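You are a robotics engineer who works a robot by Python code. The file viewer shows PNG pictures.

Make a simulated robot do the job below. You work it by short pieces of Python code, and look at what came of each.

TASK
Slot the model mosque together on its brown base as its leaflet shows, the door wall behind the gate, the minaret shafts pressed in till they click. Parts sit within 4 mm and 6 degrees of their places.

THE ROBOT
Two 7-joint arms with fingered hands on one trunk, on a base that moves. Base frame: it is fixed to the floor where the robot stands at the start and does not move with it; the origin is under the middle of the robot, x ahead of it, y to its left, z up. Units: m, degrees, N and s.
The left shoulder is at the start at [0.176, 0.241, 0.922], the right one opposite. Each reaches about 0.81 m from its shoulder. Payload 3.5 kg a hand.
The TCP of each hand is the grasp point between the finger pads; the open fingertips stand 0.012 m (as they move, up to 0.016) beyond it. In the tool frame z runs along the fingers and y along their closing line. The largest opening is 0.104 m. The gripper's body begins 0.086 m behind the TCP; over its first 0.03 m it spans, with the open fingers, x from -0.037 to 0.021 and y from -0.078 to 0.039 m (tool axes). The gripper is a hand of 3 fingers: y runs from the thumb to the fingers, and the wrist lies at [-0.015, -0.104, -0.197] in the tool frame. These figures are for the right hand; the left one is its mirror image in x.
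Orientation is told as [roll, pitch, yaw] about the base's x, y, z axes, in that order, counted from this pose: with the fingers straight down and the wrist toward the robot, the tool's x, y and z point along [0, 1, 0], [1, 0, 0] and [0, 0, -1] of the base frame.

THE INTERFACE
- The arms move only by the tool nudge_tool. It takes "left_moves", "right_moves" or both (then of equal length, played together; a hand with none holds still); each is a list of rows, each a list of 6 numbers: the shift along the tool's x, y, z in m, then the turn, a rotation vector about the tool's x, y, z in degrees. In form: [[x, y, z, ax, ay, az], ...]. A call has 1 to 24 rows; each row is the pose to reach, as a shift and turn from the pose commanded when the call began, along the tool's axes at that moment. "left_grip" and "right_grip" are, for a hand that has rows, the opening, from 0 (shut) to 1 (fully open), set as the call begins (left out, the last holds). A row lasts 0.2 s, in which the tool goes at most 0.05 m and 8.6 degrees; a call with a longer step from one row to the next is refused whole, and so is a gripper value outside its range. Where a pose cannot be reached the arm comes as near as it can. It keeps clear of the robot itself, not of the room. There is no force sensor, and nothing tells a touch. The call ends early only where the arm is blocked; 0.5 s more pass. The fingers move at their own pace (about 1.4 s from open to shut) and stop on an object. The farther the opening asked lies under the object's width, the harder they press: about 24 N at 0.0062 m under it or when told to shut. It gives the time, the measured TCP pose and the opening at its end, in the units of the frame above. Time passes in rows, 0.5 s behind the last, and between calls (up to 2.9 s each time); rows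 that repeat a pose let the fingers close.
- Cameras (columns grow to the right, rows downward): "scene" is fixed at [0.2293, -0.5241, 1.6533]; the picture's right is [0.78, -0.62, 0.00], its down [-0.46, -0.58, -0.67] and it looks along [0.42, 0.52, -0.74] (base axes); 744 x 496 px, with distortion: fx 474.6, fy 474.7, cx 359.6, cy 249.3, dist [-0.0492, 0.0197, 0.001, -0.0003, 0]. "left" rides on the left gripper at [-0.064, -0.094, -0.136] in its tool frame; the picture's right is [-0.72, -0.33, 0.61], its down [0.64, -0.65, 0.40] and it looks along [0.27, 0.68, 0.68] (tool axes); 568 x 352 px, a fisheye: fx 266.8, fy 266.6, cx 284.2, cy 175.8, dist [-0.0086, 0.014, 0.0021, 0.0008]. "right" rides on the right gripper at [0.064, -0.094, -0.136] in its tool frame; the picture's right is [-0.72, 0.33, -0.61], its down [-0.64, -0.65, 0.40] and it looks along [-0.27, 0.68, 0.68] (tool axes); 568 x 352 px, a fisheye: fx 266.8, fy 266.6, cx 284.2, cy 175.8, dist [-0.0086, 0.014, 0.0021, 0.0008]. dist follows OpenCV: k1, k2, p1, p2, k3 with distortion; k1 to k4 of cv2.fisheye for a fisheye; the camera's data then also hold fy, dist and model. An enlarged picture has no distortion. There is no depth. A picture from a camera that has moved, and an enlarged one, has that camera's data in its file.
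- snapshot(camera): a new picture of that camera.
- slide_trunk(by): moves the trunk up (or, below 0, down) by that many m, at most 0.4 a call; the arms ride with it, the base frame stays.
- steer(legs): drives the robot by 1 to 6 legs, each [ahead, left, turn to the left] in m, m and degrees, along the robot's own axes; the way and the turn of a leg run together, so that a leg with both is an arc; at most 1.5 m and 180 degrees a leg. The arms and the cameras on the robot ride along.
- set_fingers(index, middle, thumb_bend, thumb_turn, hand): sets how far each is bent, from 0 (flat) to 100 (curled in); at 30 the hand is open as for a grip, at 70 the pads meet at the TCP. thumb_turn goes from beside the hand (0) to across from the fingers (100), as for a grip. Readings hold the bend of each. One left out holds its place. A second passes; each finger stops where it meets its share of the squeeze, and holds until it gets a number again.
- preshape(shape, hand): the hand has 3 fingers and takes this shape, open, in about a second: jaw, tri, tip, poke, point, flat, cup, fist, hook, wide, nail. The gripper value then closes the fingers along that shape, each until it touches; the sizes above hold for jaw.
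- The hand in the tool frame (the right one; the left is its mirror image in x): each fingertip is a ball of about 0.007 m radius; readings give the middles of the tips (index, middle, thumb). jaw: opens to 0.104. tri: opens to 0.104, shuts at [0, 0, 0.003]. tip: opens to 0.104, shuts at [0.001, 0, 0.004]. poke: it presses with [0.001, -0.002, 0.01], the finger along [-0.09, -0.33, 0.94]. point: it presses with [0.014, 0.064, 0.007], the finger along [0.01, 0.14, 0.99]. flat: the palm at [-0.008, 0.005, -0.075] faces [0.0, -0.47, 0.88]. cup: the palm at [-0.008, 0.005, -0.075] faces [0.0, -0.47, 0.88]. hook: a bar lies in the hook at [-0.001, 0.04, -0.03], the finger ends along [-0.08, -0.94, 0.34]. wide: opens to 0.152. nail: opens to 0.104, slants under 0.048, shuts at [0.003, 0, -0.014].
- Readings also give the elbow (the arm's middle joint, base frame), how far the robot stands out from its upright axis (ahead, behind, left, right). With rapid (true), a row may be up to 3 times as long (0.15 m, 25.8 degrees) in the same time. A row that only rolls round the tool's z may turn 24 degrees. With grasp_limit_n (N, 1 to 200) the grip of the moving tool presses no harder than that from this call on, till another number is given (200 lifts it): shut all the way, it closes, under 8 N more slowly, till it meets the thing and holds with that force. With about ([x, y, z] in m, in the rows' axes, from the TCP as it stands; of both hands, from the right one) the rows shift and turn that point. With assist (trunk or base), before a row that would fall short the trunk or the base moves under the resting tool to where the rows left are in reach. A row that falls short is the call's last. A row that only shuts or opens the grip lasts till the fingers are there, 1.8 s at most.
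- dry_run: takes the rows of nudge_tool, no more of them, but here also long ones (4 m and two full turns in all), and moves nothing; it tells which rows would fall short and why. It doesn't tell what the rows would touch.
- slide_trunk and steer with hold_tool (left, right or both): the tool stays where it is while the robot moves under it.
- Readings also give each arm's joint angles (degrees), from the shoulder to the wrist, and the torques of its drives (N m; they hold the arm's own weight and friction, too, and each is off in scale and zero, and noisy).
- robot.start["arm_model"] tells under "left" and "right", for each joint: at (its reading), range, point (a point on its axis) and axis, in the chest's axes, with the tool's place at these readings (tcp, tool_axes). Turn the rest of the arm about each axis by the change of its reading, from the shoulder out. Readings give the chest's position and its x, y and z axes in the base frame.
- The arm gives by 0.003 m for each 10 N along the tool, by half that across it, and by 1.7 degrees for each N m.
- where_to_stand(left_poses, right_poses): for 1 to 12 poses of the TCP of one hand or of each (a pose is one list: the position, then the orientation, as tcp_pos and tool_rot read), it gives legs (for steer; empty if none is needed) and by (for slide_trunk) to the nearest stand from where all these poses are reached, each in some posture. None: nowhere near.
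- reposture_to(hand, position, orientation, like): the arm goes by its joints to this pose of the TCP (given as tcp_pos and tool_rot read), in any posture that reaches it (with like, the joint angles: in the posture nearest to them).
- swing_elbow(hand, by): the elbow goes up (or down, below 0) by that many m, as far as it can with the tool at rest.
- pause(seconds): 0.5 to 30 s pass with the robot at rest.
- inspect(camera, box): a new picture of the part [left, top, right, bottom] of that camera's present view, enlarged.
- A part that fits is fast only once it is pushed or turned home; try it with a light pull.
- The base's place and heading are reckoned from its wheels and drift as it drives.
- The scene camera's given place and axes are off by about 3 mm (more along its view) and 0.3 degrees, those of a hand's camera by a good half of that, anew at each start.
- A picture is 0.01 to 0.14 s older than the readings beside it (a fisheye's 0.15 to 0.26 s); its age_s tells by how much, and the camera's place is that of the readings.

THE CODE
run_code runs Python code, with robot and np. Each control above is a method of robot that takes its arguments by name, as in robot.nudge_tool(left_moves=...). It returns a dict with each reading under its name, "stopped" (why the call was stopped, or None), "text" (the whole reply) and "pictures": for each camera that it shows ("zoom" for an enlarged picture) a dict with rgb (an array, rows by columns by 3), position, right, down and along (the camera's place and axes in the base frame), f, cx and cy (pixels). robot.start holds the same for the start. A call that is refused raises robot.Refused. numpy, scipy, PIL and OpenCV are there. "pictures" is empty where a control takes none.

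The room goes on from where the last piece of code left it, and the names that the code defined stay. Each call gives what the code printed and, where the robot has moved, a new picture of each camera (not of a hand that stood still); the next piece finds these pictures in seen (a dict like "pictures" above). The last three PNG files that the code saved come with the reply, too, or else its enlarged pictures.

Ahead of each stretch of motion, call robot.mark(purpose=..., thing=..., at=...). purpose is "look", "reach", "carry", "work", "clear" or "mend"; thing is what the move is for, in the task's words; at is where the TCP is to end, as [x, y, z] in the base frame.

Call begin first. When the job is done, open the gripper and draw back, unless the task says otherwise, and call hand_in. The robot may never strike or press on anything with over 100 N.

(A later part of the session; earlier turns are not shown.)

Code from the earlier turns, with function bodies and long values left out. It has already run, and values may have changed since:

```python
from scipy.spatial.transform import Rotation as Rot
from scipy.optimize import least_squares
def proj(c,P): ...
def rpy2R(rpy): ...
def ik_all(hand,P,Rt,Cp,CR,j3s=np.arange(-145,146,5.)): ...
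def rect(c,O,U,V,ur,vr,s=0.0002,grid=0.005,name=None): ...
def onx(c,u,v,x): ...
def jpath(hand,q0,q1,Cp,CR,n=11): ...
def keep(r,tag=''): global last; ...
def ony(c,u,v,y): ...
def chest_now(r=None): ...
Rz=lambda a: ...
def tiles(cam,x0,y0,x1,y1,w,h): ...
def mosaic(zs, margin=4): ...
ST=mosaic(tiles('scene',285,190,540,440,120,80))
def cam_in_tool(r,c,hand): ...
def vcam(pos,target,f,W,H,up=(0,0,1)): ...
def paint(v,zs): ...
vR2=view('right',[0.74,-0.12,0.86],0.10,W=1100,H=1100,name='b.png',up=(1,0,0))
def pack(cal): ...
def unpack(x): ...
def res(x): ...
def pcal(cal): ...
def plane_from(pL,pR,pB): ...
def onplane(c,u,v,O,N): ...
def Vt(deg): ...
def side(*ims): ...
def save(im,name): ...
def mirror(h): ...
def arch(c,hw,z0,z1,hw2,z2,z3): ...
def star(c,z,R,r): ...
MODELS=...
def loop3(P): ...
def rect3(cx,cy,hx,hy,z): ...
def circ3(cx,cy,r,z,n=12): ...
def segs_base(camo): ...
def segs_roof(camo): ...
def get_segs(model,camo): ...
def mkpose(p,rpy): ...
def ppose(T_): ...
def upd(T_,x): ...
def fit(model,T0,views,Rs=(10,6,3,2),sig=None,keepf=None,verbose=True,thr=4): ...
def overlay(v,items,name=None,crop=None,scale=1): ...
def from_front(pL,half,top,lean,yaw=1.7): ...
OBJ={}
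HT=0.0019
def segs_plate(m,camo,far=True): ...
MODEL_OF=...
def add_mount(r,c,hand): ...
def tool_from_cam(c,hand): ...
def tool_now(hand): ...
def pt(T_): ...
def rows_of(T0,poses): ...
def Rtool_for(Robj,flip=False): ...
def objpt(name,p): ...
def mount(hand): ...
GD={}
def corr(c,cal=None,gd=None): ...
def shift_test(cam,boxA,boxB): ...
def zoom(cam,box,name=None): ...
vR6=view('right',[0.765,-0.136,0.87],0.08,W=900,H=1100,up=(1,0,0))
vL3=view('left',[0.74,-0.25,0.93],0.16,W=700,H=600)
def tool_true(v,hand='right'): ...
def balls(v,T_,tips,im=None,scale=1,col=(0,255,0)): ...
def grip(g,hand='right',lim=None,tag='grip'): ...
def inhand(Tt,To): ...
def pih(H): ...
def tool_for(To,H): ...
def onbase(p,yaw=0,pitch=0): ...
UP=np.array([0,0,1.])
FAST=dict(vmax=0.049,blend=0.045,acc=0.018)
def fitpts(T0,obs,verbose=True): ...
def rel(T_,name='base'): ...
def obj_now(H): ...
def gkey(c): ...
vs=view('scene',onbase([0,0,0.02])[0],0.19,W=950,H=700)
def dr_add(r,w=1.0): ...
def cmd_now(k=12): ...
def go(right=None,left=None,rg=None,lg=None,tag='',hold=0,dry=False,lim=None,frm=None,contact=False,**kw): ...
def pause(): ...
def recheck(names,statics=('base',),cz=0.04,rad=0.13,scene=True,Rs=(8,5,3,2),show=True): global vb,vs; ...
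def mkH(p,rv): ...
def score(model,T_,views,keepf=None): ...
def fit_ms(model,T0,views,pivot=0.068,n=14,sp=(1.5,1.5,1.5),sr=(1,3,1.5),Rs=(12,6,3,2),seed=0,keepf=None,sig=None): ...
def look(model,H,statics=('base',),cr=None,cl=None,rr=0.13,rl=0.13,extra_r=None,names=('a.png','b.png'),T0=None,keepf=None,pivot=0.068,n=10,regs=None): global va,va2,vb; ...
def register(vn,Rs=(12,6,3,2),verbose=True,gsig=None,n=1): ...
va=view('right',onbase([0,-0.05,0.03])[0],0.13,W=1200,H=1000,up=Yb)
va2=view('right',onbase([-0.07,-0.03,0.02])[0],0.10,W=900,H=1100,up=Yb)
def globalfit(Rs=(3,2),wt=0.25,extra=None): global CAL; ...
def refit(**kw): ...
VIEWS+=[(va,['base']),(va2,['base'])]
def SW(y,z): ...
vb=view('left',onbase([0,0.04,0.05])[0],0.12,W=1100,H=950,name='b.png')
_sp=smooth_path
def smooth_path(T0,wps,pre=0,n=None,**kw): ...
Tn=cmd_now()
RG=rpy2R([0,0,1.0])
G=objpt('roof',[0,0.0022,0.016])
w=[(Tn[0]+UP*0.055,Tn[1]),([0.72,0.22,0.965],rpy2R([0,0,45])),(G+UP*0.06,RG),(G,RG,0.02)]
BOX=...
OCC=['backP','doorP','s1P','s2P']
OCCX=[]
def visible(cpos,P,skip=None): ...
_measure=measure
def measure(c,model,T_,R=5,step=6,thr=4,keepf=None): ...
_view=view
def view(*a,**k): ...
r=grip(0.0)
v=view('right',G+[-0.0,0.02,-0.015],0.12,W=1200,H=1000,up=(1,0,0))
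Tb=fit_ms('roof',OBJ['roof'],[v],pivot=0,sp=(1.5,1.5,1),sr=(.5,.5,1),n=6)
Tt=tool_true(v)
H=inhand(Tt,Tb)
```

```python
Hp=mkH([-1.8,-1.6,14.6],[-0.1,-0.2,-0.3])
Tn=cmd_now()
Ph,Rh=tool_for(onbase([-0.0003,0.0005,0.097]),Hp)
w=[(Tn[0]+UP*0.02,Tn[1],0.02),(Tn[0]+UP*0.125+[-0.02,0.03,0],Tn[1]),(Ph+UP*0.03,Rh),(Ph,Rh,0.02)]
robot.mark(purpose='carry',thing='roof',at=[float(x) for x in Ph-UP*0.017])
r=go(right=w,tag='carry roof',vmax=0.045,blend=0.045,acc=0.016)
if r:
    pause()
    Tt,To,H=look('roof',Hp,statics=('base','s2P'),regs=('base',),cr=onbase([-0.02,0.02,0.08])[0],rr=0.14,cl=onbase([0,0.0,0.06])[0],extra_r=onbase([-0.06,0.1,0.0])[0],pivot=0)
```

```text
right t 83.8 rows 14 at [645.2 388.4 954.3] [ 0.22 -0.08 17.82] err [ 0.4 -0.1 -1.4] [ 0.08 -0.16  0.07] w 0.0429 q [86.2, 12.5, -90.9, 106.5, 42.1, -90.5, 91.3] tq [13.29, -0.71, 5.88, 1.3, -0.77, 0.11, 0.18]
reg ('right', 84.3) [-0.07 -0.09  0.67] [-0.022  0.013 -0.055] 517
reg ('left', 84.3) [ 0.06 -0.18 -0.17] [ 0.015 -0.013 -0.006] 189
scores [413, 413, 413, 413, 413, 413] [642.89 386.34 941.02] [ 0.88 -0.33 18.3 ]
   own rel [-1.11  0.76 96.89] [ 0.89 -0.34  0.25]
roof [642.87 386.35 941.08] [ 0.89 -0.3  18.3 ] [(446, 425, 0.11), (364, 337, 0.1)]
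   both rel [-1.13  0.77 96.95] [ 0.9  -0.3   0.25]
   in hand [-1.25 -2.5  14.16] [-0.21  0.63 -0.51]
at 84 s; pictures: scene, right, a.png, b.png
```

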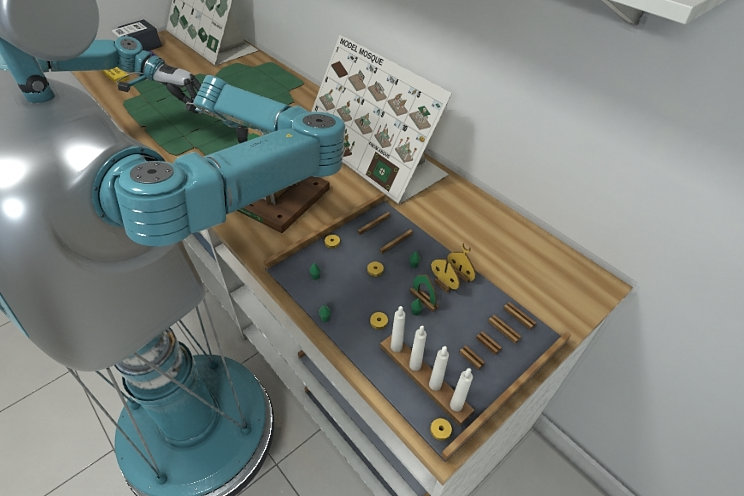

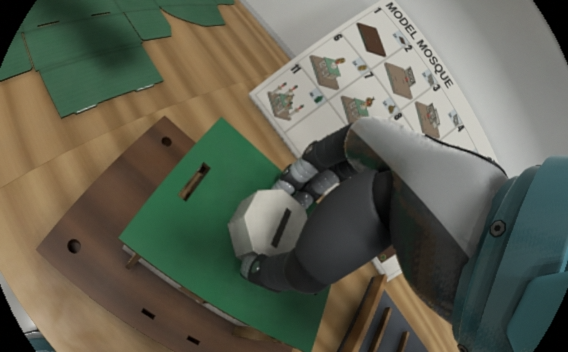

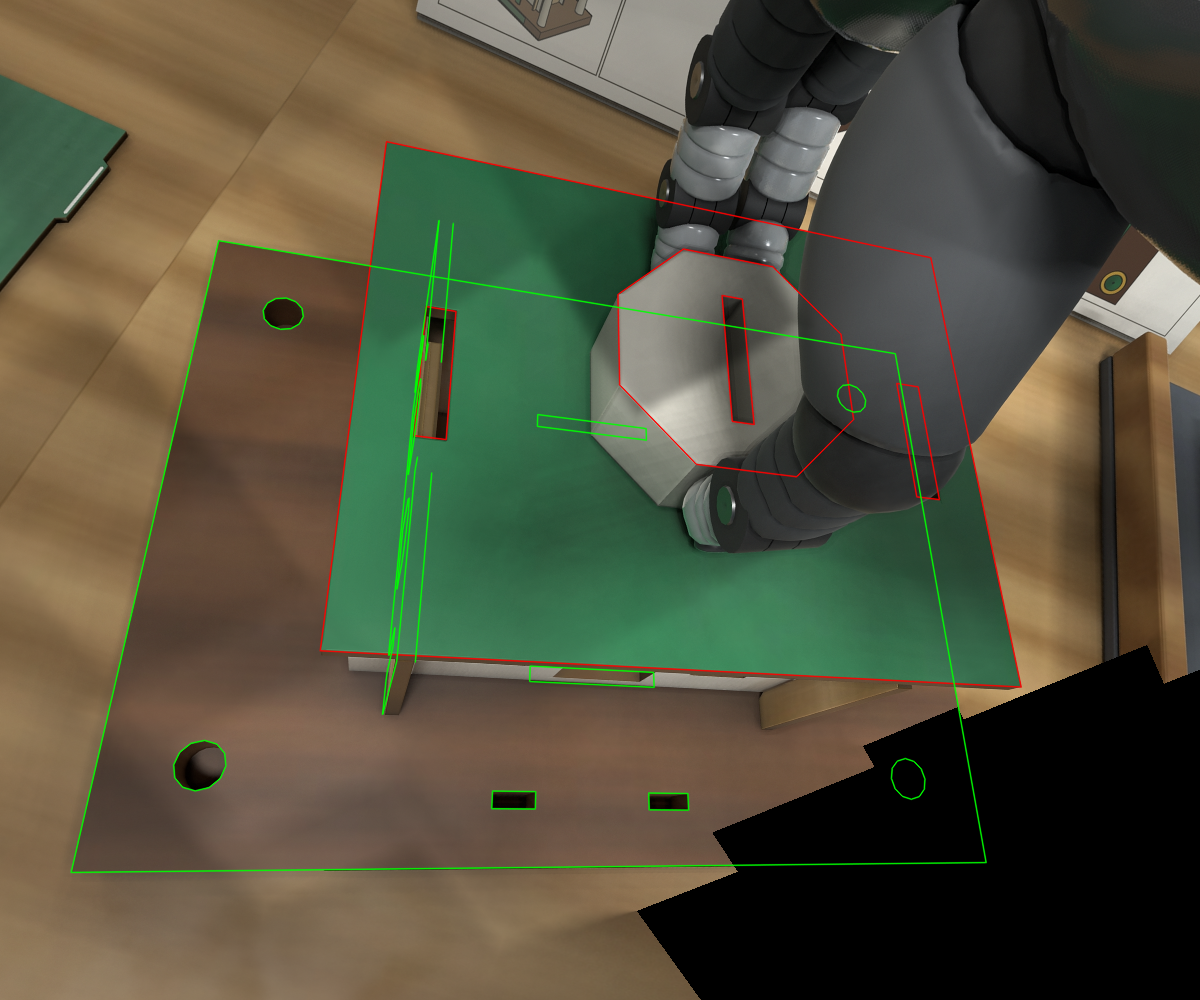

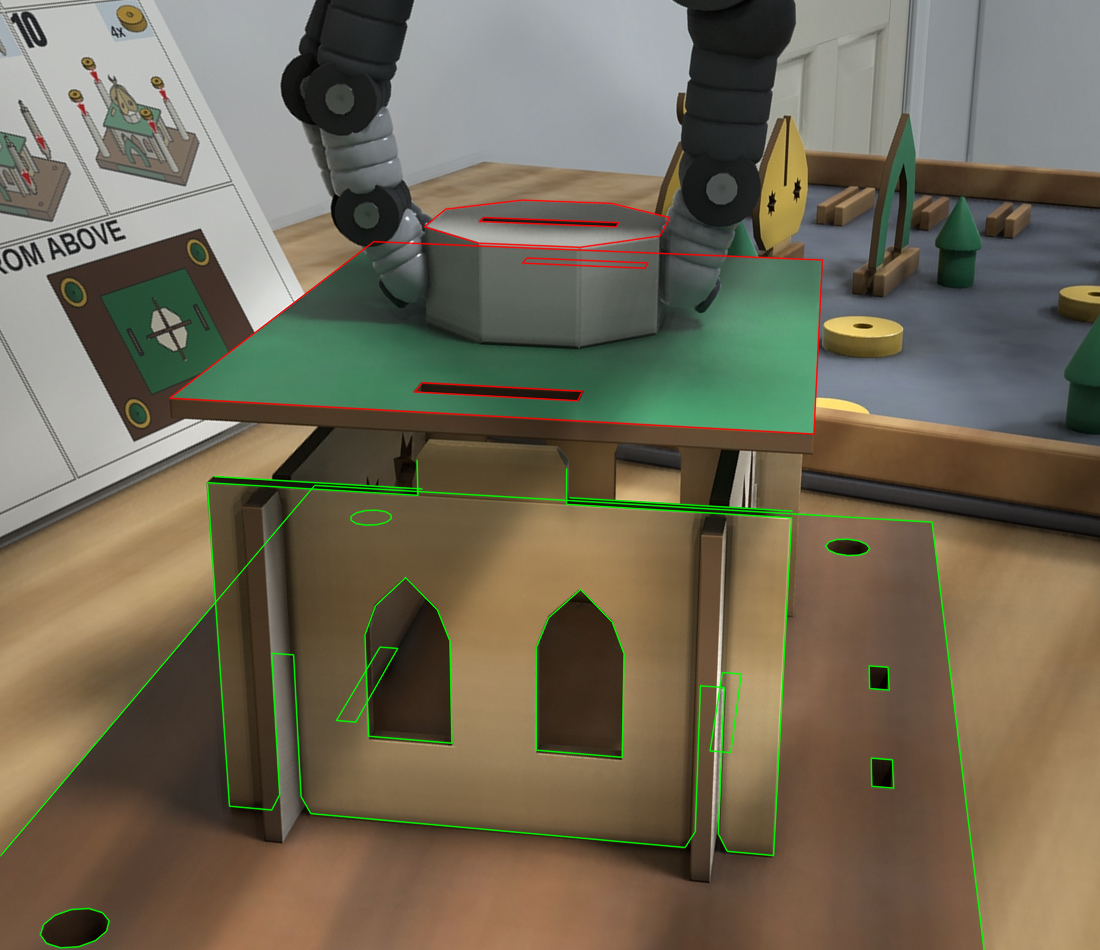

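```python
def RF(z): return tool_for(onbase([-0.0003,0.0007,z],yaw=-0.1),H)
w=[RF(0.093)+(0.004,),RF(0.086)+(0.003,),RF(0.0801)+(0.004,)]
robot.mark(purpose='carry',thing='roof',at=[float(x) for x in w[-1][0]])
r=go(right=w,frm=Tt,tag='seat roof',contact=True,vmax=0.006,wmax=3,blend=0.0015,acc=0.004)
vb=view('left',onbase([0,0.02,0.07])[0],0.11,W=1100,H=800,name='b.png')
register([(vb,['base','s2P'])],Rs=(4,3,2))
To=fit_ms('roof',onbase([0,0.0007,0.0815]),[vb],pivot=0,n=5,sp=(.5,.5,1),sr=(.3,.3,.3),sig=[1,1,5,1,1,1]);print(ppose(rel(To)))
```

```text
right t 85.8 rows 6 at [645.7 388.8 939.1] [-0.69  0.47 17.29] err [-0.1 -0.1  1.4] [-0.16  0.24 -0.2 ] w 0.0429 q [84.9, 11.6, -93.0, 104.2, 41.0, -89.2, 91.6] tq [13.31, -0.32, 5.81, 1.33, -0.76, 0.03, 0.19]
reg ('left', 85.8) [ 0.02 -0.33 -0.11] [ 0.024 -0.018 -0.006] 474
scores [336, 336, 335, 335, 335] [643.92 386.37 926.82] [-0.05  0.22 17.86]
(array([-0.12,  0.47, 82.7 ]), array([-0.04,  0.21, -0.19]))
at 86 s; pictures: scene, right, b.png
```

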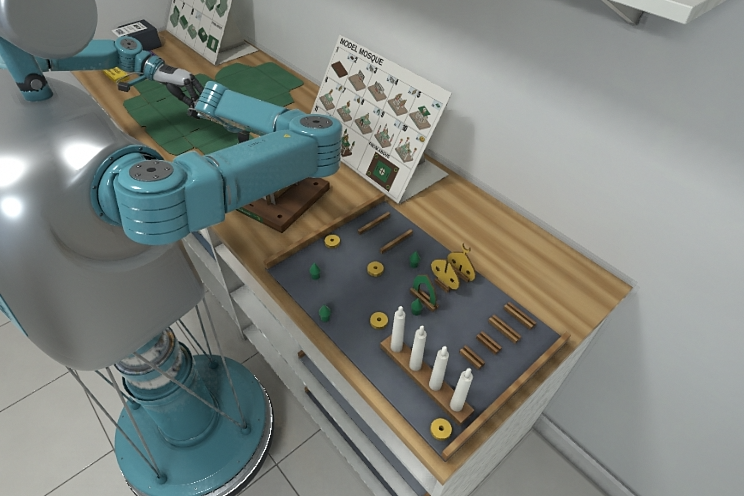

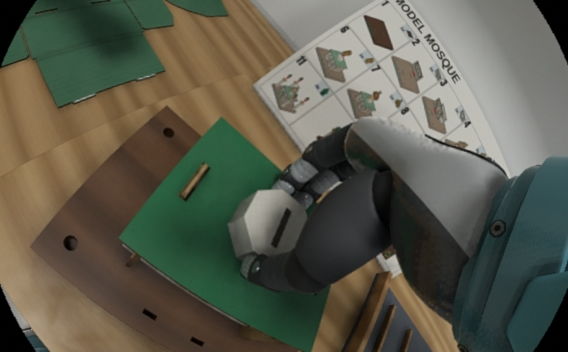

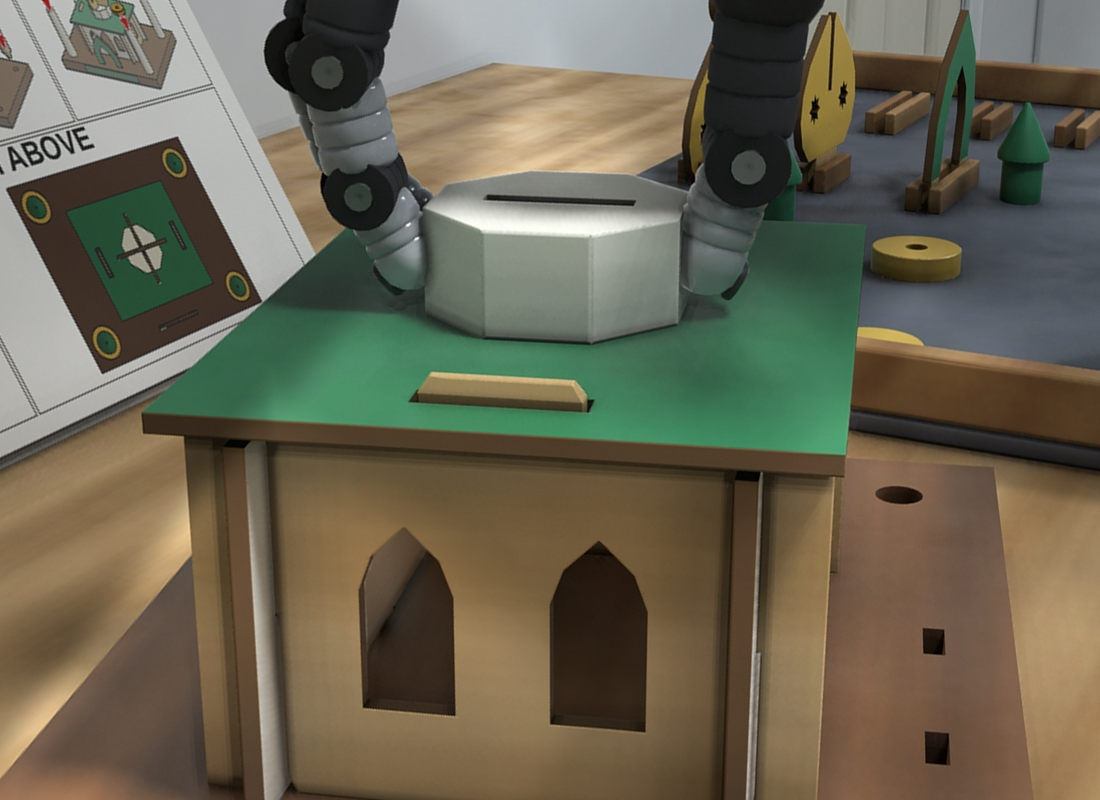

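```python
OBJ['roofP']=onbase([-0.0001,0.0005,0.0802],yaw=-0.15);MODEL_OF['roofP']='roof';OCC.append('roofP')
Tn=cmd_now()
robot.mark(purpose='clear',thing='roof',at=[float(x) for x in Tn[0]+UP*0.035])
r=go(right=[(Tn[0]+UP*0.035,Tn[1])],rg=0.62,pre=2,tag='release roof',vmax=0.03,acc=0.016)
G=objpt('domeA',[0,-0.0135,0.0465]);RG=rpy2R([0,-2.3,-0.3])
w=[([0.74,0.08,0.985],rpy2R([0,-1,8])),(G+UP*0.075,RG),(G,RG,0.02)]
robot.mark(purpose='reach',thing='notched dome plate',at=[float(x) for x in G])
r=go(right=w,rg=0.16,tag='reach domeA',vmax=0.049,blend=0.03,acc=0.02)
v=view('right',objpt('domeA',[0,0,0.03]),0.08,W=1000,H=900,up=(1,0,0))
Tb=fit_ms('domeA',OBJ['domeA'],[v],sp=(1.5,1.5,3),pivot=0.04);Tt=tool_true(v);print(pih(inhand(Tt,Tb)),'offset',Tt[1].T@(Tb[0]+Tb[1]@[0,-0.0135,0.0465]-Tt[0]))
save(balls(v,Tt,last['right_fingertips'],overlay(v,[('domeA',Tb)])),'a.png')
recheck(['roofP'],statics=('base','s2P'),cz=0.07,Rs=(5,3,2))
```

```text
right t 88.1 rows 5 at [646.9 387.4 975.3] [-0.71  0.41 17.34] err [ 1.6 -1.5  1.8] [-0.01  0.08 -0.05] w 0.065 q [87.7, 11.8, -89.4, 105.8, 44.7, -92.5, 90.1] tq [13.8, 0.07, 5.89, 1.27, -0.56, -0.02, 0.14]
right t 92.0 rows 18 at [ 777.  -151.9  890.3] [ 0.16 -1.95 -0.29] err [ 0.3 -0.6 -1.6] [0.16 0.35 0.01] w 0.0165 q [73.3, 88.8, -91.6, 99.3, 54.4, -33.5, 47.9] tq [6.36, 5.03, 5.58, 0.51, -0.28, 0.45, 0.2]
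scores [149, 131, 130, 118, 116, 105] [ 775.   -138.73  843.53] [-0.42 -1.08  3.3 ]
(array([13.07, -3.67, 46.7 ]), array([ 0.86, -0.49, -3.6 ])) offset [ 0.     -0.0021  0.0001]
reg ('left', 92.0) [ 0.03 -0.25 -0.28] [ 0.005 -0.006  0.002] 455
roofP [-0.38  0.22 80.  ] [-0.07 -0.05 -0.57]
at 92 s; pictures: scene, right, a.png, b.png
```

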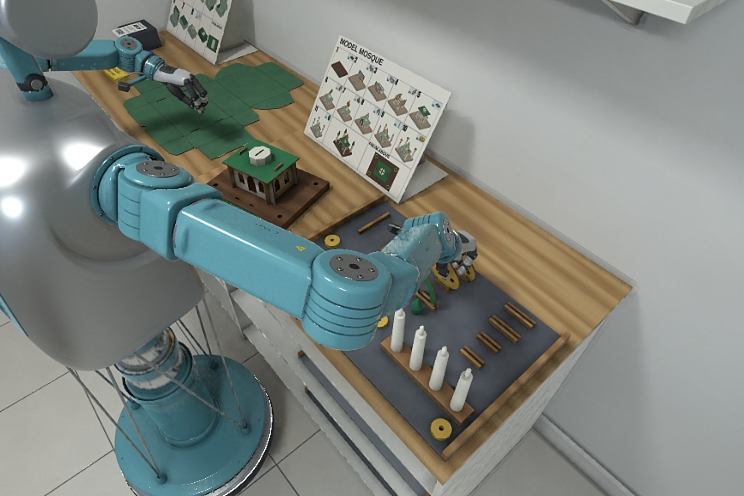

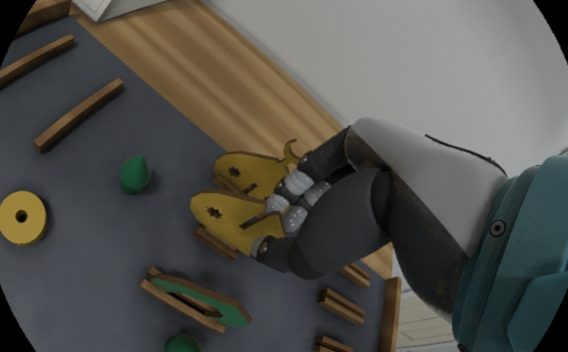

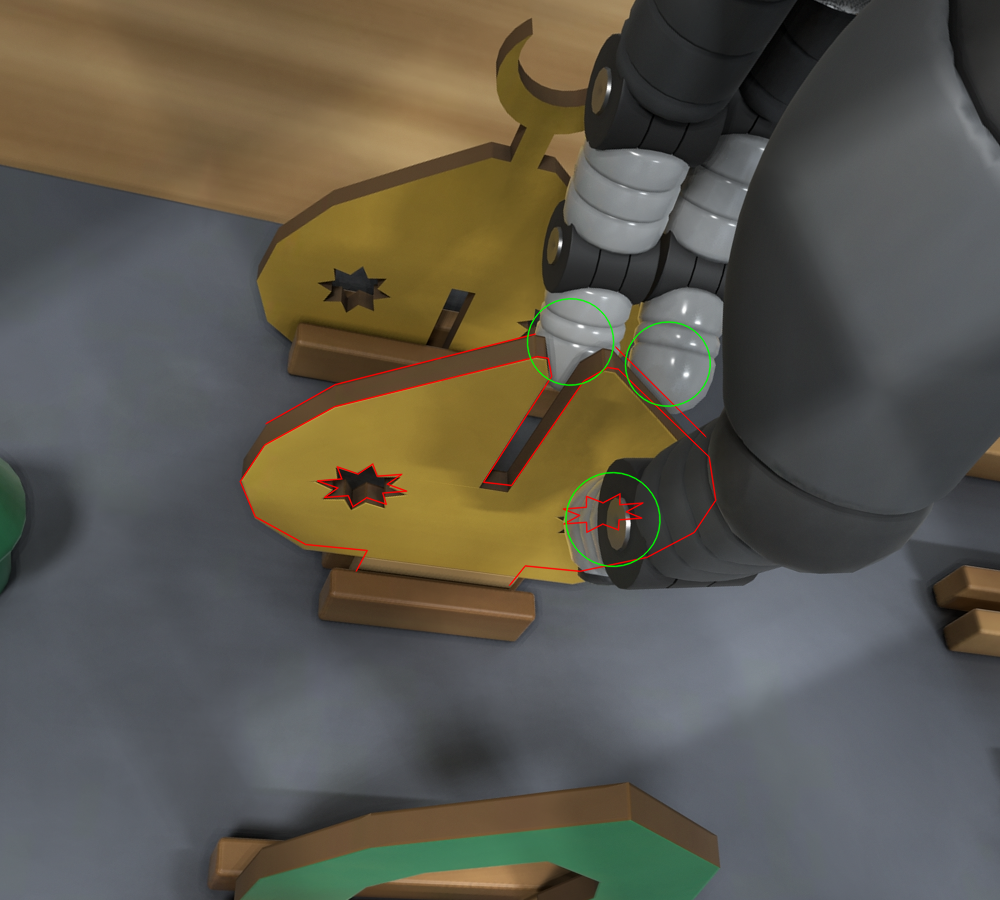

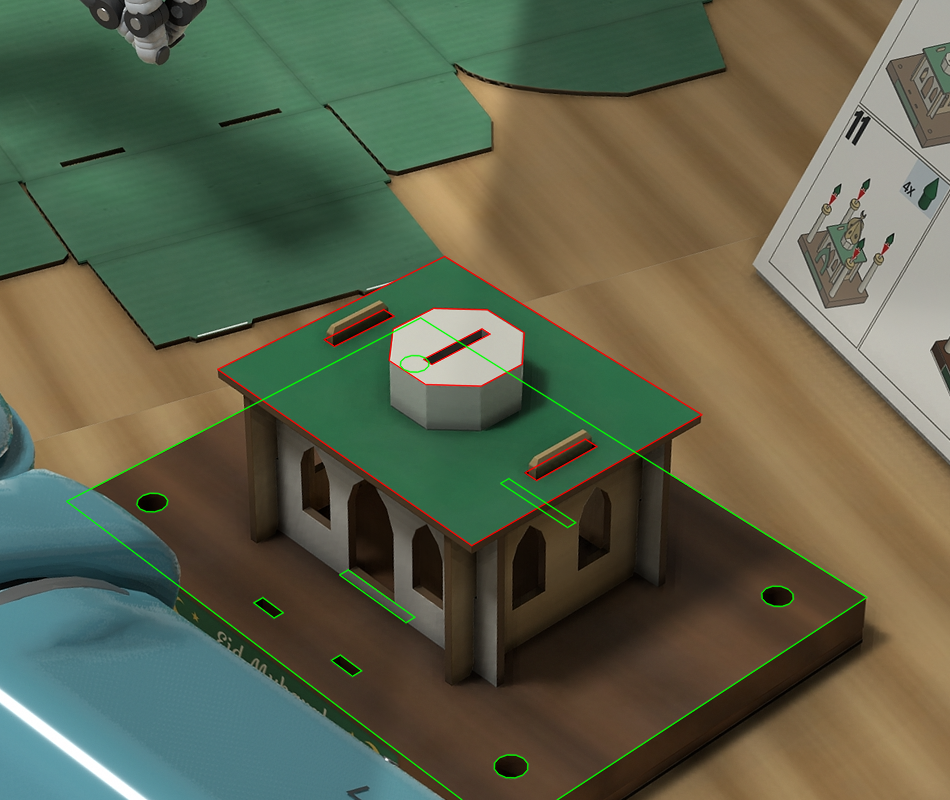

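```python
def mk_dome(p,which):
    h=[(p[0],0),(p[1],p[2]),(p[3],p[4]),(p[5],p[6]),(p[7],p[8]),(p[9],p[10])];H_=p[10];st_=[star(s*p[11],p[12],p[13],p[14]) for s in (1,-1)]
    if which=='A': return dict(loops=[mirror([(15,0)]+h+[(4.4,H_),(2.4,H_-4),(2.4,p[15])])]+st_,skip=lambda a,b:abs(a[0])==15 and abs(b[0])==15,extra=[((15,0),(15,-9)),((-15,0),(-15,-9))])
    return dict(loops=[mirror([(2.4,p[16]),(2.4,4),(4.4,0)]+h+[(2.5,H_),(2.5,H_+8)])]+st_,skip=lambda a,b:a[1]>70 and b[1]>70)
def mk_gate(p):
    return dict(loops=[mirror([(0,p[0]),(p[1],p[2]),(p[3],p[4]),(p[3],0),(p[5],0),(p[5],p[6]),(p[7],p[8]),(0,p[9])])],skip=lambda a,b:False,extra=[((s*u,0),(s*u,-9)) for s in (1,-1) for u in (18,30)])
def shapefit(p0,mk,items,Rs=(6,4,3,2)):
    """items: (name,key,views)"""
    p=np.array(p0,float);Ts=[OBJ[n] for n,_,_ in items]
    for R in Rs:
        D=[]
        for (n,key,vs_),T_ in zip(items,Ts):
            for v_ in vs_:
                c=corr(v_);camo=T_[1].T@(c['position']-T_[0]);S=segs_plate(mk(p,key),camo,far=False)
                for si,(a,b) in enumerate(S):
                    try: P,q,N=_measure(c,lambda _:S[si:si+1],T_,R)
                    except Exception: continue
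                    if len(P): D.append((n,key,c,camo,si,(P-a)@(b-a)/((b-a)@(b-a)),q,N))
        idx={n:i for i,(n,_,_) in enumerate(items)}
        def f(x):
            pp=x[:len(p)];r=[];cache={}
            for n,key,c,camo,si,s,q,N in D:
                k=(n,camo[0]<0)
                if k not in cache: cache[k]=(segs_plate(mk(pp,key),camo,far=False),upd(Ts[idx[n]],x[len(p)+6*idx[n]:len(p)+6*idx[n]+6]/1000))
                S,T_=cache[k];P=S[si,0]+s[:,None]*(S[si,1]-S[si,0]);r.append(np.sum((proj(c,T_[0]+P@T_[1].T)-q)*N,1))
            return np.r_[np.concatenate(r),(pp-p0)/3,x[len(p):]/10]
        s=least_squares(f,np.r_[p,np.zeros(6*len(items))],loss='cauchy',f_scale=max(.6,R/4),max_nfev=12);Ts=[upd(T_,s.x[len(p)+6*i:len(p)+6*i+6]/1000) for i,T_ in enumerate(Ts)];p=s.x[:len(p)]
    print(np.round(p,2),np.median(abs(s.fun)),[ppose(T_) for T_ in Ts]);return p,Ts
pd,Ts=shapefit([26,36,8.5,40,20,38,32,30,45,6,64,21,23,7.3,4,28.8,29.2],mk_dome,[('domeA','A',[vR6,ST,vL3,vR2]),('domeB','B',[vR6,ST,vL3,vR2])])
MODELS['domeA']=mk_dome(pd,'A');MODELS['domeB']=mk_dome(pd,'B');OBJ['domeA'],OBJ['domeB']=Ts
pg,Ts=shapefit([47.5,12.3,36,17,23,32,25.5,23,50,72],lambda p,k:mk_gate(p),[('gate','',[vR6,ST,vL3,vR2])])
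MODELS['gate']=mk_gate(pg);OBJ['gate']=Ts[0]
overlay(vR6,[(n,OBJ[n]) for n in ('domeA','domeB','gate')],'b.png')
Tb=fit_ms('domeA',OBJ['domeA'],[v],sp=(1.5,1.5,3),pivot=0.04,sig=[5,5,5,.3,1,.5],sr=(.1,.3,.2));print(pih(inhand(Tt,Tb)),'offset',Tt[1].T@(Tb[0]+Tb[1]@[0,-0.0135,0.0465]-Tt[0]))
save(balls(v,Tt,last['right_fingertips'],overlay(v,[('domeA',Tb)])),'a.png')
```

```text
[26.01 35.97  8.9  39.99 20.88 38.   32.84 29.9  45.98  6.12 65.75 20.99 23.9   7.47  4.58 29.56 30.09] 0.13038844230545893 [(array([ 776.23, -137.87,  844.28]), array([-0.07,  0.16,  1.43])), (array([ 831.15, -136.51,  828.21]), array([-0.05,  0.18,  1.4 ]))]
[48.7  12.21 36.39 17.04 23.18 31.89 25.87 22.95 50.62 73.52] 0.12243800868853413 [(array([ 715.76, -139.46,  842.53]), array([-0.08, -2.63,  1.4 ]))]
scores [224, 147, 123, 115, 111, 105] [ 775.08 -139.04  839.67] [-0.1  -0.06  1.33]
(array([12.75, -3.72, 50.56]), array([ 1.89, -0.23, -1.62])) offset [-0.0005 -0.0018  0.004 ]
at 92 s; pictures: b.png, a.png
```

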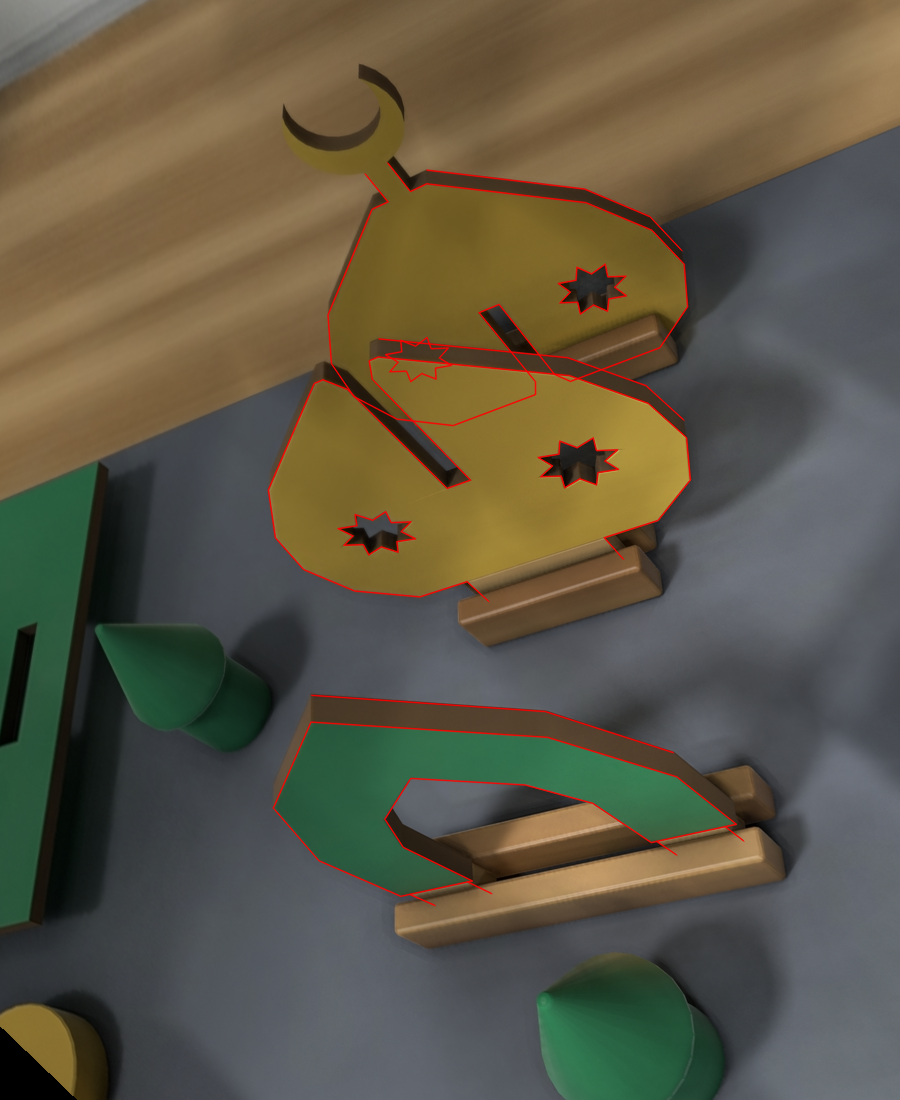

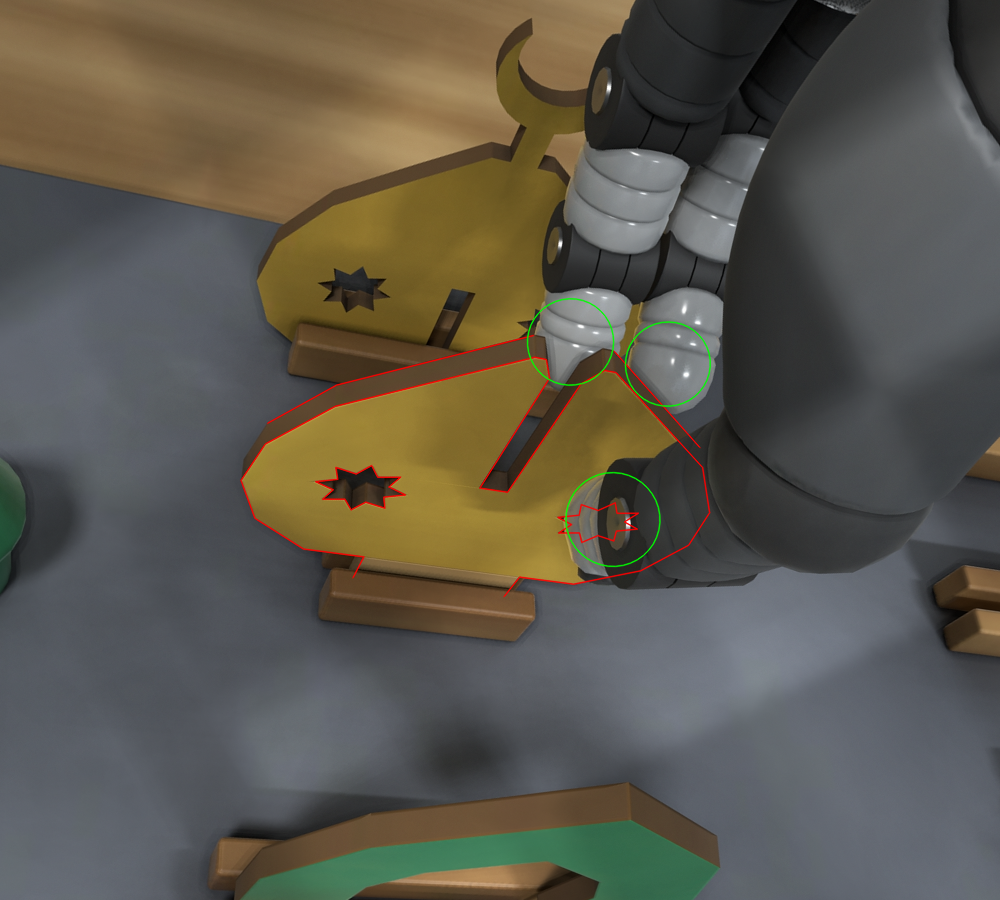

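```python
pd=[26,36,9,40,21,38,33,30,46,6,66,21,24,7.5,4.5,29.8,30.2];MODELS['domeA']=mk_dome(pd,'A');MODELS['domeB']=mk_dome(pd,'B')
r=grip(0.0);dr_add(r,0.5)
v=view('right',objpt('domeA',[0,0,0.03]),0.08,W=1000,H=900,up=(1,0,0))
Tb=fit_ms('domeA',OBJ['domeA'],[v],pivot=0.04,n=10);Tt=tool_true(v);H=inhand(Tt,Tb);print(pih(H))
def onroof(p,yaw=0):
    c,Rr=OBJ['roofP'];Rr=Rz(Rot.from_matrix(Rr).as_euler('xyz',degrees=True)[2]);return c+Rr@np.array(p,float),Rr@Rz(yaw)
Hp=mkH([H[0][0]*1000,-5.0,H[0][2]*1000],[3.5,0.0,-3.0])
Tn=cmd_now()
Ph,Rh=tool_for(onroof([0,0,0.022+0.022],yaw=90),Hp)
w=[(Tn[0]+UP*0.022,Tn[1],0.02),(Tn[0]+UP*0.11,Tn[1]),([0.74,0.1,1.035],rpy2R([0,0,52])),(Ph+UP*0.028,Rh),(Ph,Rh,0.02)]
robot.mark(purpose='carry',thing='notched dome plate',at=[float(x) for x in Ph-UP*0.022])
r=go(right=w,tag='carry domeA',**FAST)
if r:
    pause()
    Tt,To,H=look('domeA',Hp,statics=('roofP',),regs=('base','roofP'),cr=onbase([-0.02,-0.01,0.10])[0],rr=0.13,cl=onbase([0,0.0,0.115])[0],extra_r=onbase([-0.08,-0.05,0.0])[0],pivot=0.045,n=14)
    print(ppose(rel(To,'roofP')))
```

```text
t 93.5 w 0.0002 [71.0, 70.0, 69.0, 100.0] [[0.0077, 0.0046, 0.0039], [-0.0118, 0.0059, 0.003], [0.0009, -0.0066, 0.0018]] [0.7753, -0.1509, 0.8926] [0.1, -2.0, -0.2]
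scores [240, 240, 240, 240, 240, 240] [ 775.21 -136.81  845.13] [ 0.74 -1.05  1.33]
(array([15.01, -3.66, 45.51]), array([ 0.96,  0.64, -1.65]))
right t 98.1 rows 21 at [ 655.7  392.7 1013.5] [  0.04  -3.55 104.47] err [-2.1  0.7 -0.3] [ 0.06 -0.04 -0.  ] w 0.0 q [88.2, 22.3, -80.6, 86.7, 101.1, -59.6, -30.3] tq [14.72, 0.6, 5.93, 1.52, 0.24, 0.54, 0.2]
reg ('right', 98.6) [-0.18  0.39 -1.18] [ 0.14  -0.092 -0.062] 1105
reg ('left', 98.6) [-0.07 -0.42 -0.58] [-0.012 -0.079 -0.009] 421
scores [225, 225, 225, 225, 225, 225] [644.17 387.12 966.77] [ -1.06   0.62 104.38]
   own rel [  0.34   1.09 122.64] [-1.07  0.61 86.34]
domeA [644.09 387.02 966.86] [ -0.99   0.61 104.44] [(251, 246, 0.33), (173, 88, 0.87)]
   both rel [  0.24   1.03 122.74] [-0.99  0.6  86.39]
   in hand [12.99 -5.99 45.74] [ 4.29 -0.88 -0.1 ]
(array([ 0.65,  0.77, 42.73]), array([-0.94,  0.53, 86.97]))
at 99 s; pictures: scene, right, a.png, b.png
```

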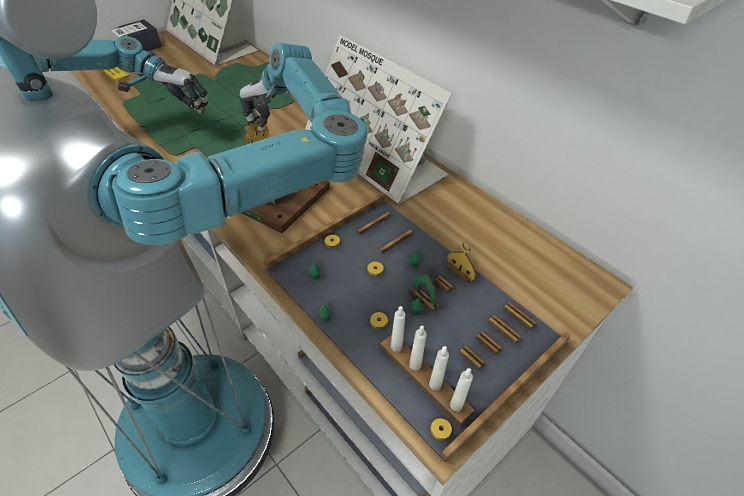

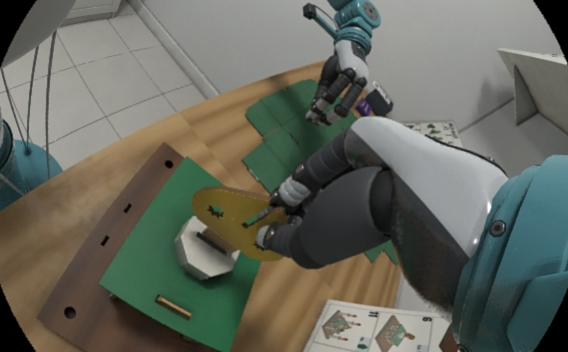

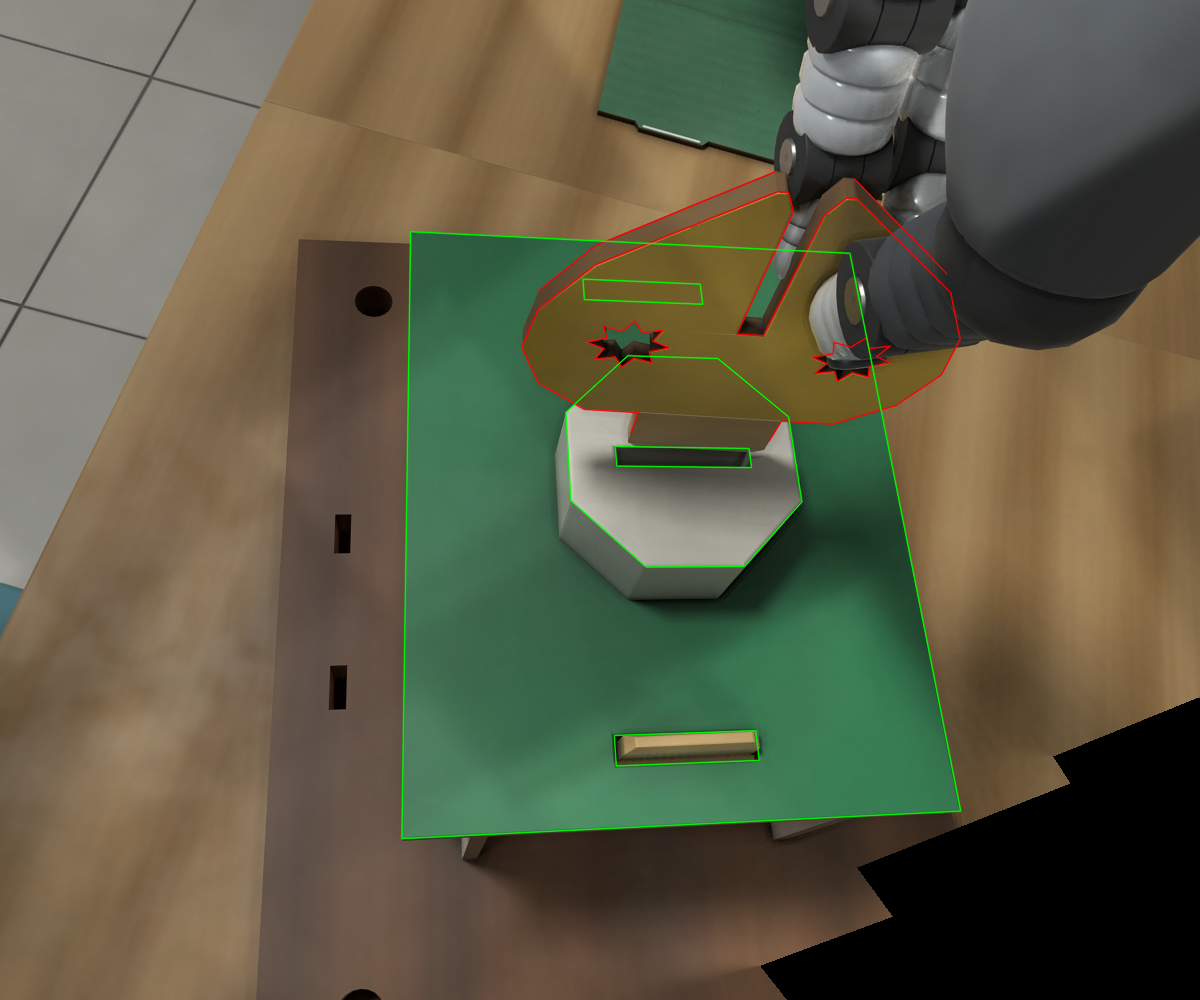

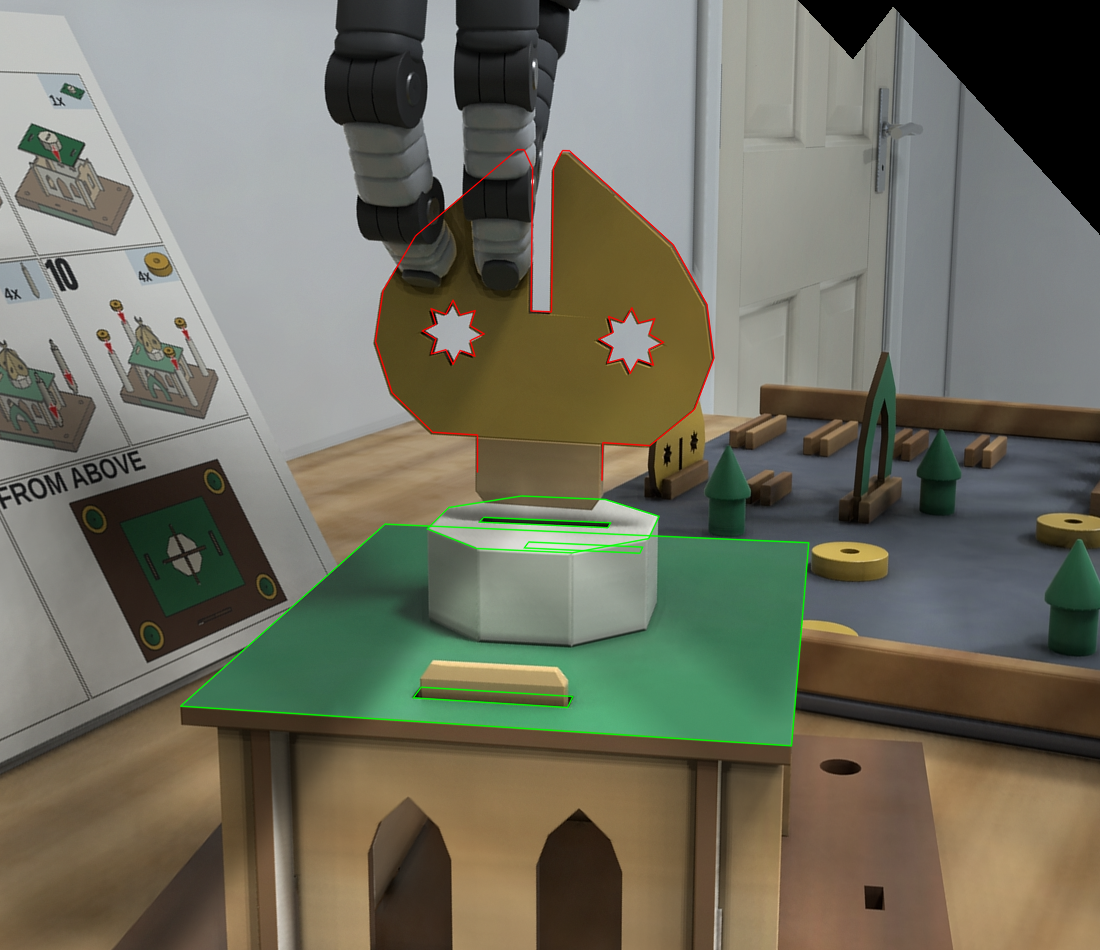

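```python
def DA(z): return tool_for(onroof([-0.0002,0.0,z],yaw=90),H)
w=[DA(0.0405)+(0.004,),DA(0.033)+(0.003,),DA(0.0221)+(0.005,)]
robot.mark(purpose='carry',thing='notched dome plate',at=[float(x) for x in w[-1][0]])
r=go(right=w,frm=Tt,tag='insert domeA',contact=True,vmax=0.006,wmax=2.5,blend=0.0015,acc=0.004)
vb=view('left',onbase([0,0.0,0.115])[0],0.09,W=1000,H=800,name='b.png')
```

```text
right t 100.5 rows 7 at [657.1 392.4 993.8] [  1.25  -4.14 107.29] err [1.4 0.5 0.8] [-0.11  0.22 -0.08] w 0.0 q [86.3, 21.6, -81.2, 83.6, 104.2, -59.9, -36.9] tq [14.34, -0.38, 6.0, 1.03, 0.39, 0.43, 0.15]
at 100 s; pictures: scene, right, b.png
```

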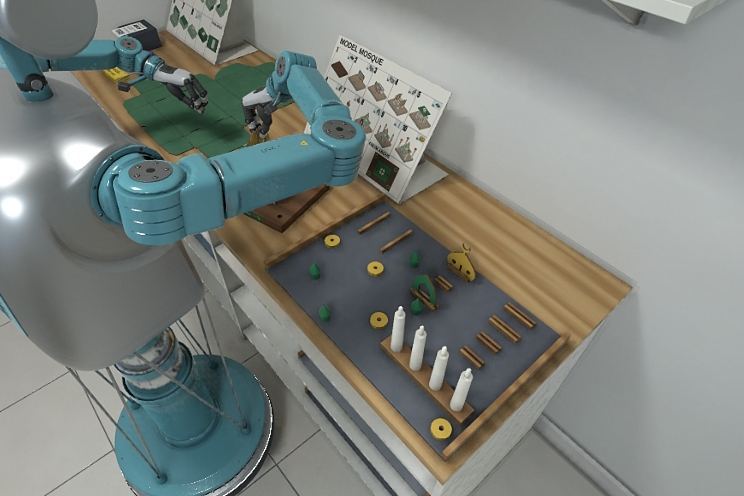

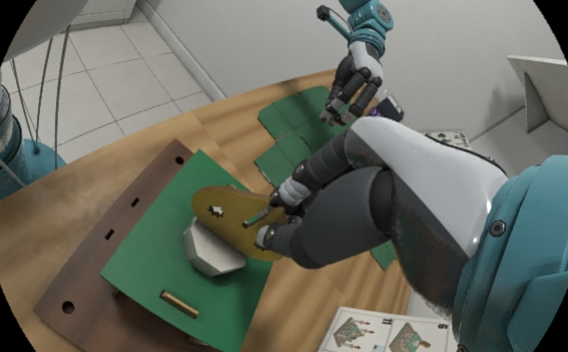

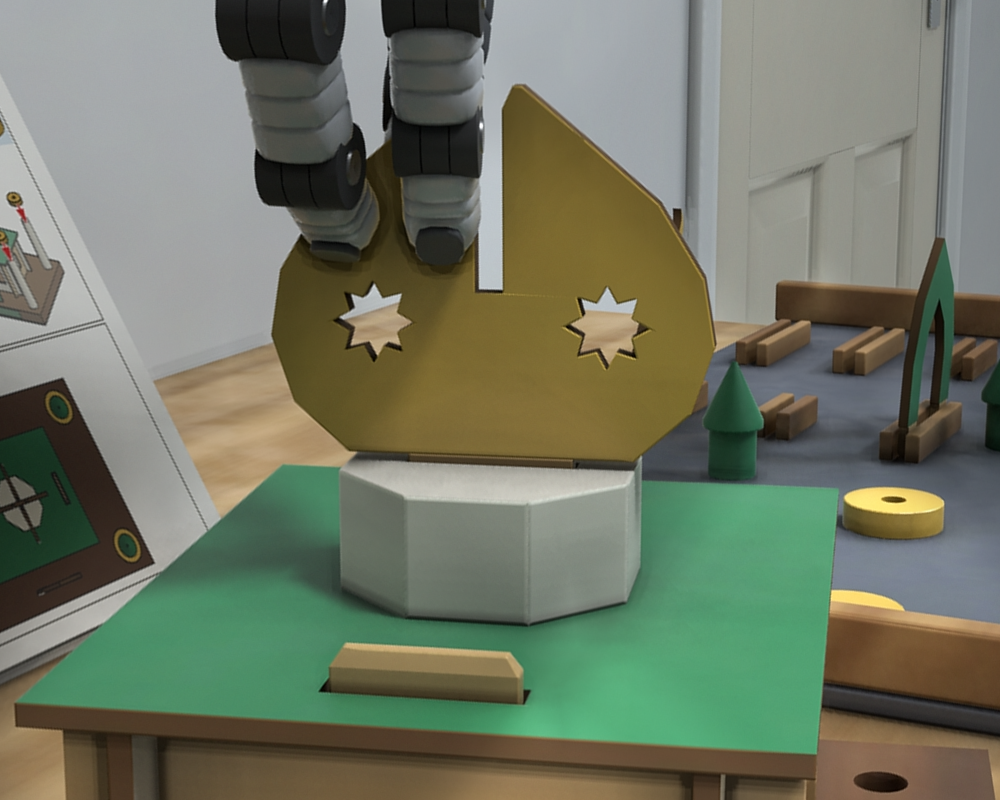

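```python
OBJ['domeAP']=onroof([0,0,0.022],yaw=90);MODEL_OF['domeAP']='domeA';OCC.append('domeAP')
Tn=cmd_now()
RG=Rot.from_euler('z',0.5,degrees=True).as_matrix()@Rot.from_euler('y',-2.8,degrees=True).as_matrix()@rpy2R([20,0,0])
ballB=np.array([0,-0.0178,0.042]);G=objpt('domeB',ballB)-RG@np.array([0,-0.0015,0.0035])
w=[(Tn[0]+UP*0.05,Tn[1]),([0.76,0.12,1.01],rpy2R([8,-2,50])),(G+UP*0.085,RG),(G,RG,0.02)]
Hp=inhand((G,RG),OBJ['domeB']);Ph,Rh=tool_for(onroof([0,0,0.022]),Hp)
for T_ in ((G,RG),(Ph,Rh)):
    print([(np.round(q).tolist(),round(m)) for q,m,e in ik_all('right',*T_,*chest_now(),np.array([-110.,-90,-70])) if q[5]<0])
robot.mark(purpose='reach',thing='crescent dome plate',at=[float(x) for x in G])
r=go(right=w,rg=0.17,pre=2,tag='reach domeB',vmax=0.049,blend=0.03,acc=0.02)
if r:
    v=view('right',objpt('domeB',[0,0,0.04]),0.08,W=1000,H=900,up=(1,0,0))
    Tb=fit_ms('domeB',OBJ['domeB'],[v],sp=(1.5,1.5,3),pivot=0.04,sig=[5,5,5,.3,1,.5],sr=(.1,.3,.2));Tt=tool_true(v);print(pih(inhand(Tt,Tb)),pih(Hp))
    save(balls(v,Tt,last['right_fingertips'],overlay(v,[('domeB',Tb)])),'a.png')
    recheck(['roofP','domeAP'],statics=('base','s2P'),cz=0.085,rad=0.14,Rs=(8,5,3,2));print(ppose(rel(OBJ['domeAP'],'roofP')))
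```

```text
[([84.0, 77.0, -110.0, 69.0, 140.0, -21.0, -22.0], 24), ([69.0, 78.0, -90.0, 69.0, 129.0, -24.0, -16.0], 35), ([54.0, 77.0, -70.0, 69.0, 120.0, -27.0, -11.0], 44)]
[([106.0, 26.0, -110.0, 120.0, 42.0, -62.0, 117.0], 24), ([87.0, 29.0, -90.0, 120.0, 39.0, -74.0, 102.0], 24), ([68.0, 26.0, -70.0, 120.0, 32.0, -84.0, 87.0], 24)]
right t 106.8 rows 24 at [ 833.7 -155.9  875.5] [19.84 -2.82  0.62] err [ 0.7 -0.5  1.9] [-0.16 -0.02  0.11] w 0.0176 q [66.5, 78.1, -86.4, 69.2, 125.7, -24.7, -13.9] tq [8.43, 7.65, 4.97, 0.29, 0.14, 0.47, 0.17]
scores [193, 190, 189, 189, 189, 189] [ 829.76 -137.98  826.96] [-0.12  0.25  1.16]
(array([ 0.51, -6.17, 51.5 ]), array([  3.13, -19.95,  -0.01])) (array([ 2.34, -3.96, 48.99]), array([  3.1 , -20.03,  -0.37]))
reg ('left', 106.8) [ 0.13 -0.09 -0.78] [-0.051 -0.     0.   ] 425
roofP [-0.42  0.27 79.95] [-0.12 -0.05 -0.56]
domeAP [ -0.21   0.72 102.1 ] [-0.08  0.02 89.77]
(array([ 0.23,  0.41, 22.15]), array([-0.03, -0.09, 90.33]))
at 107 s; pictures: scene, right, a.png, b.png
```

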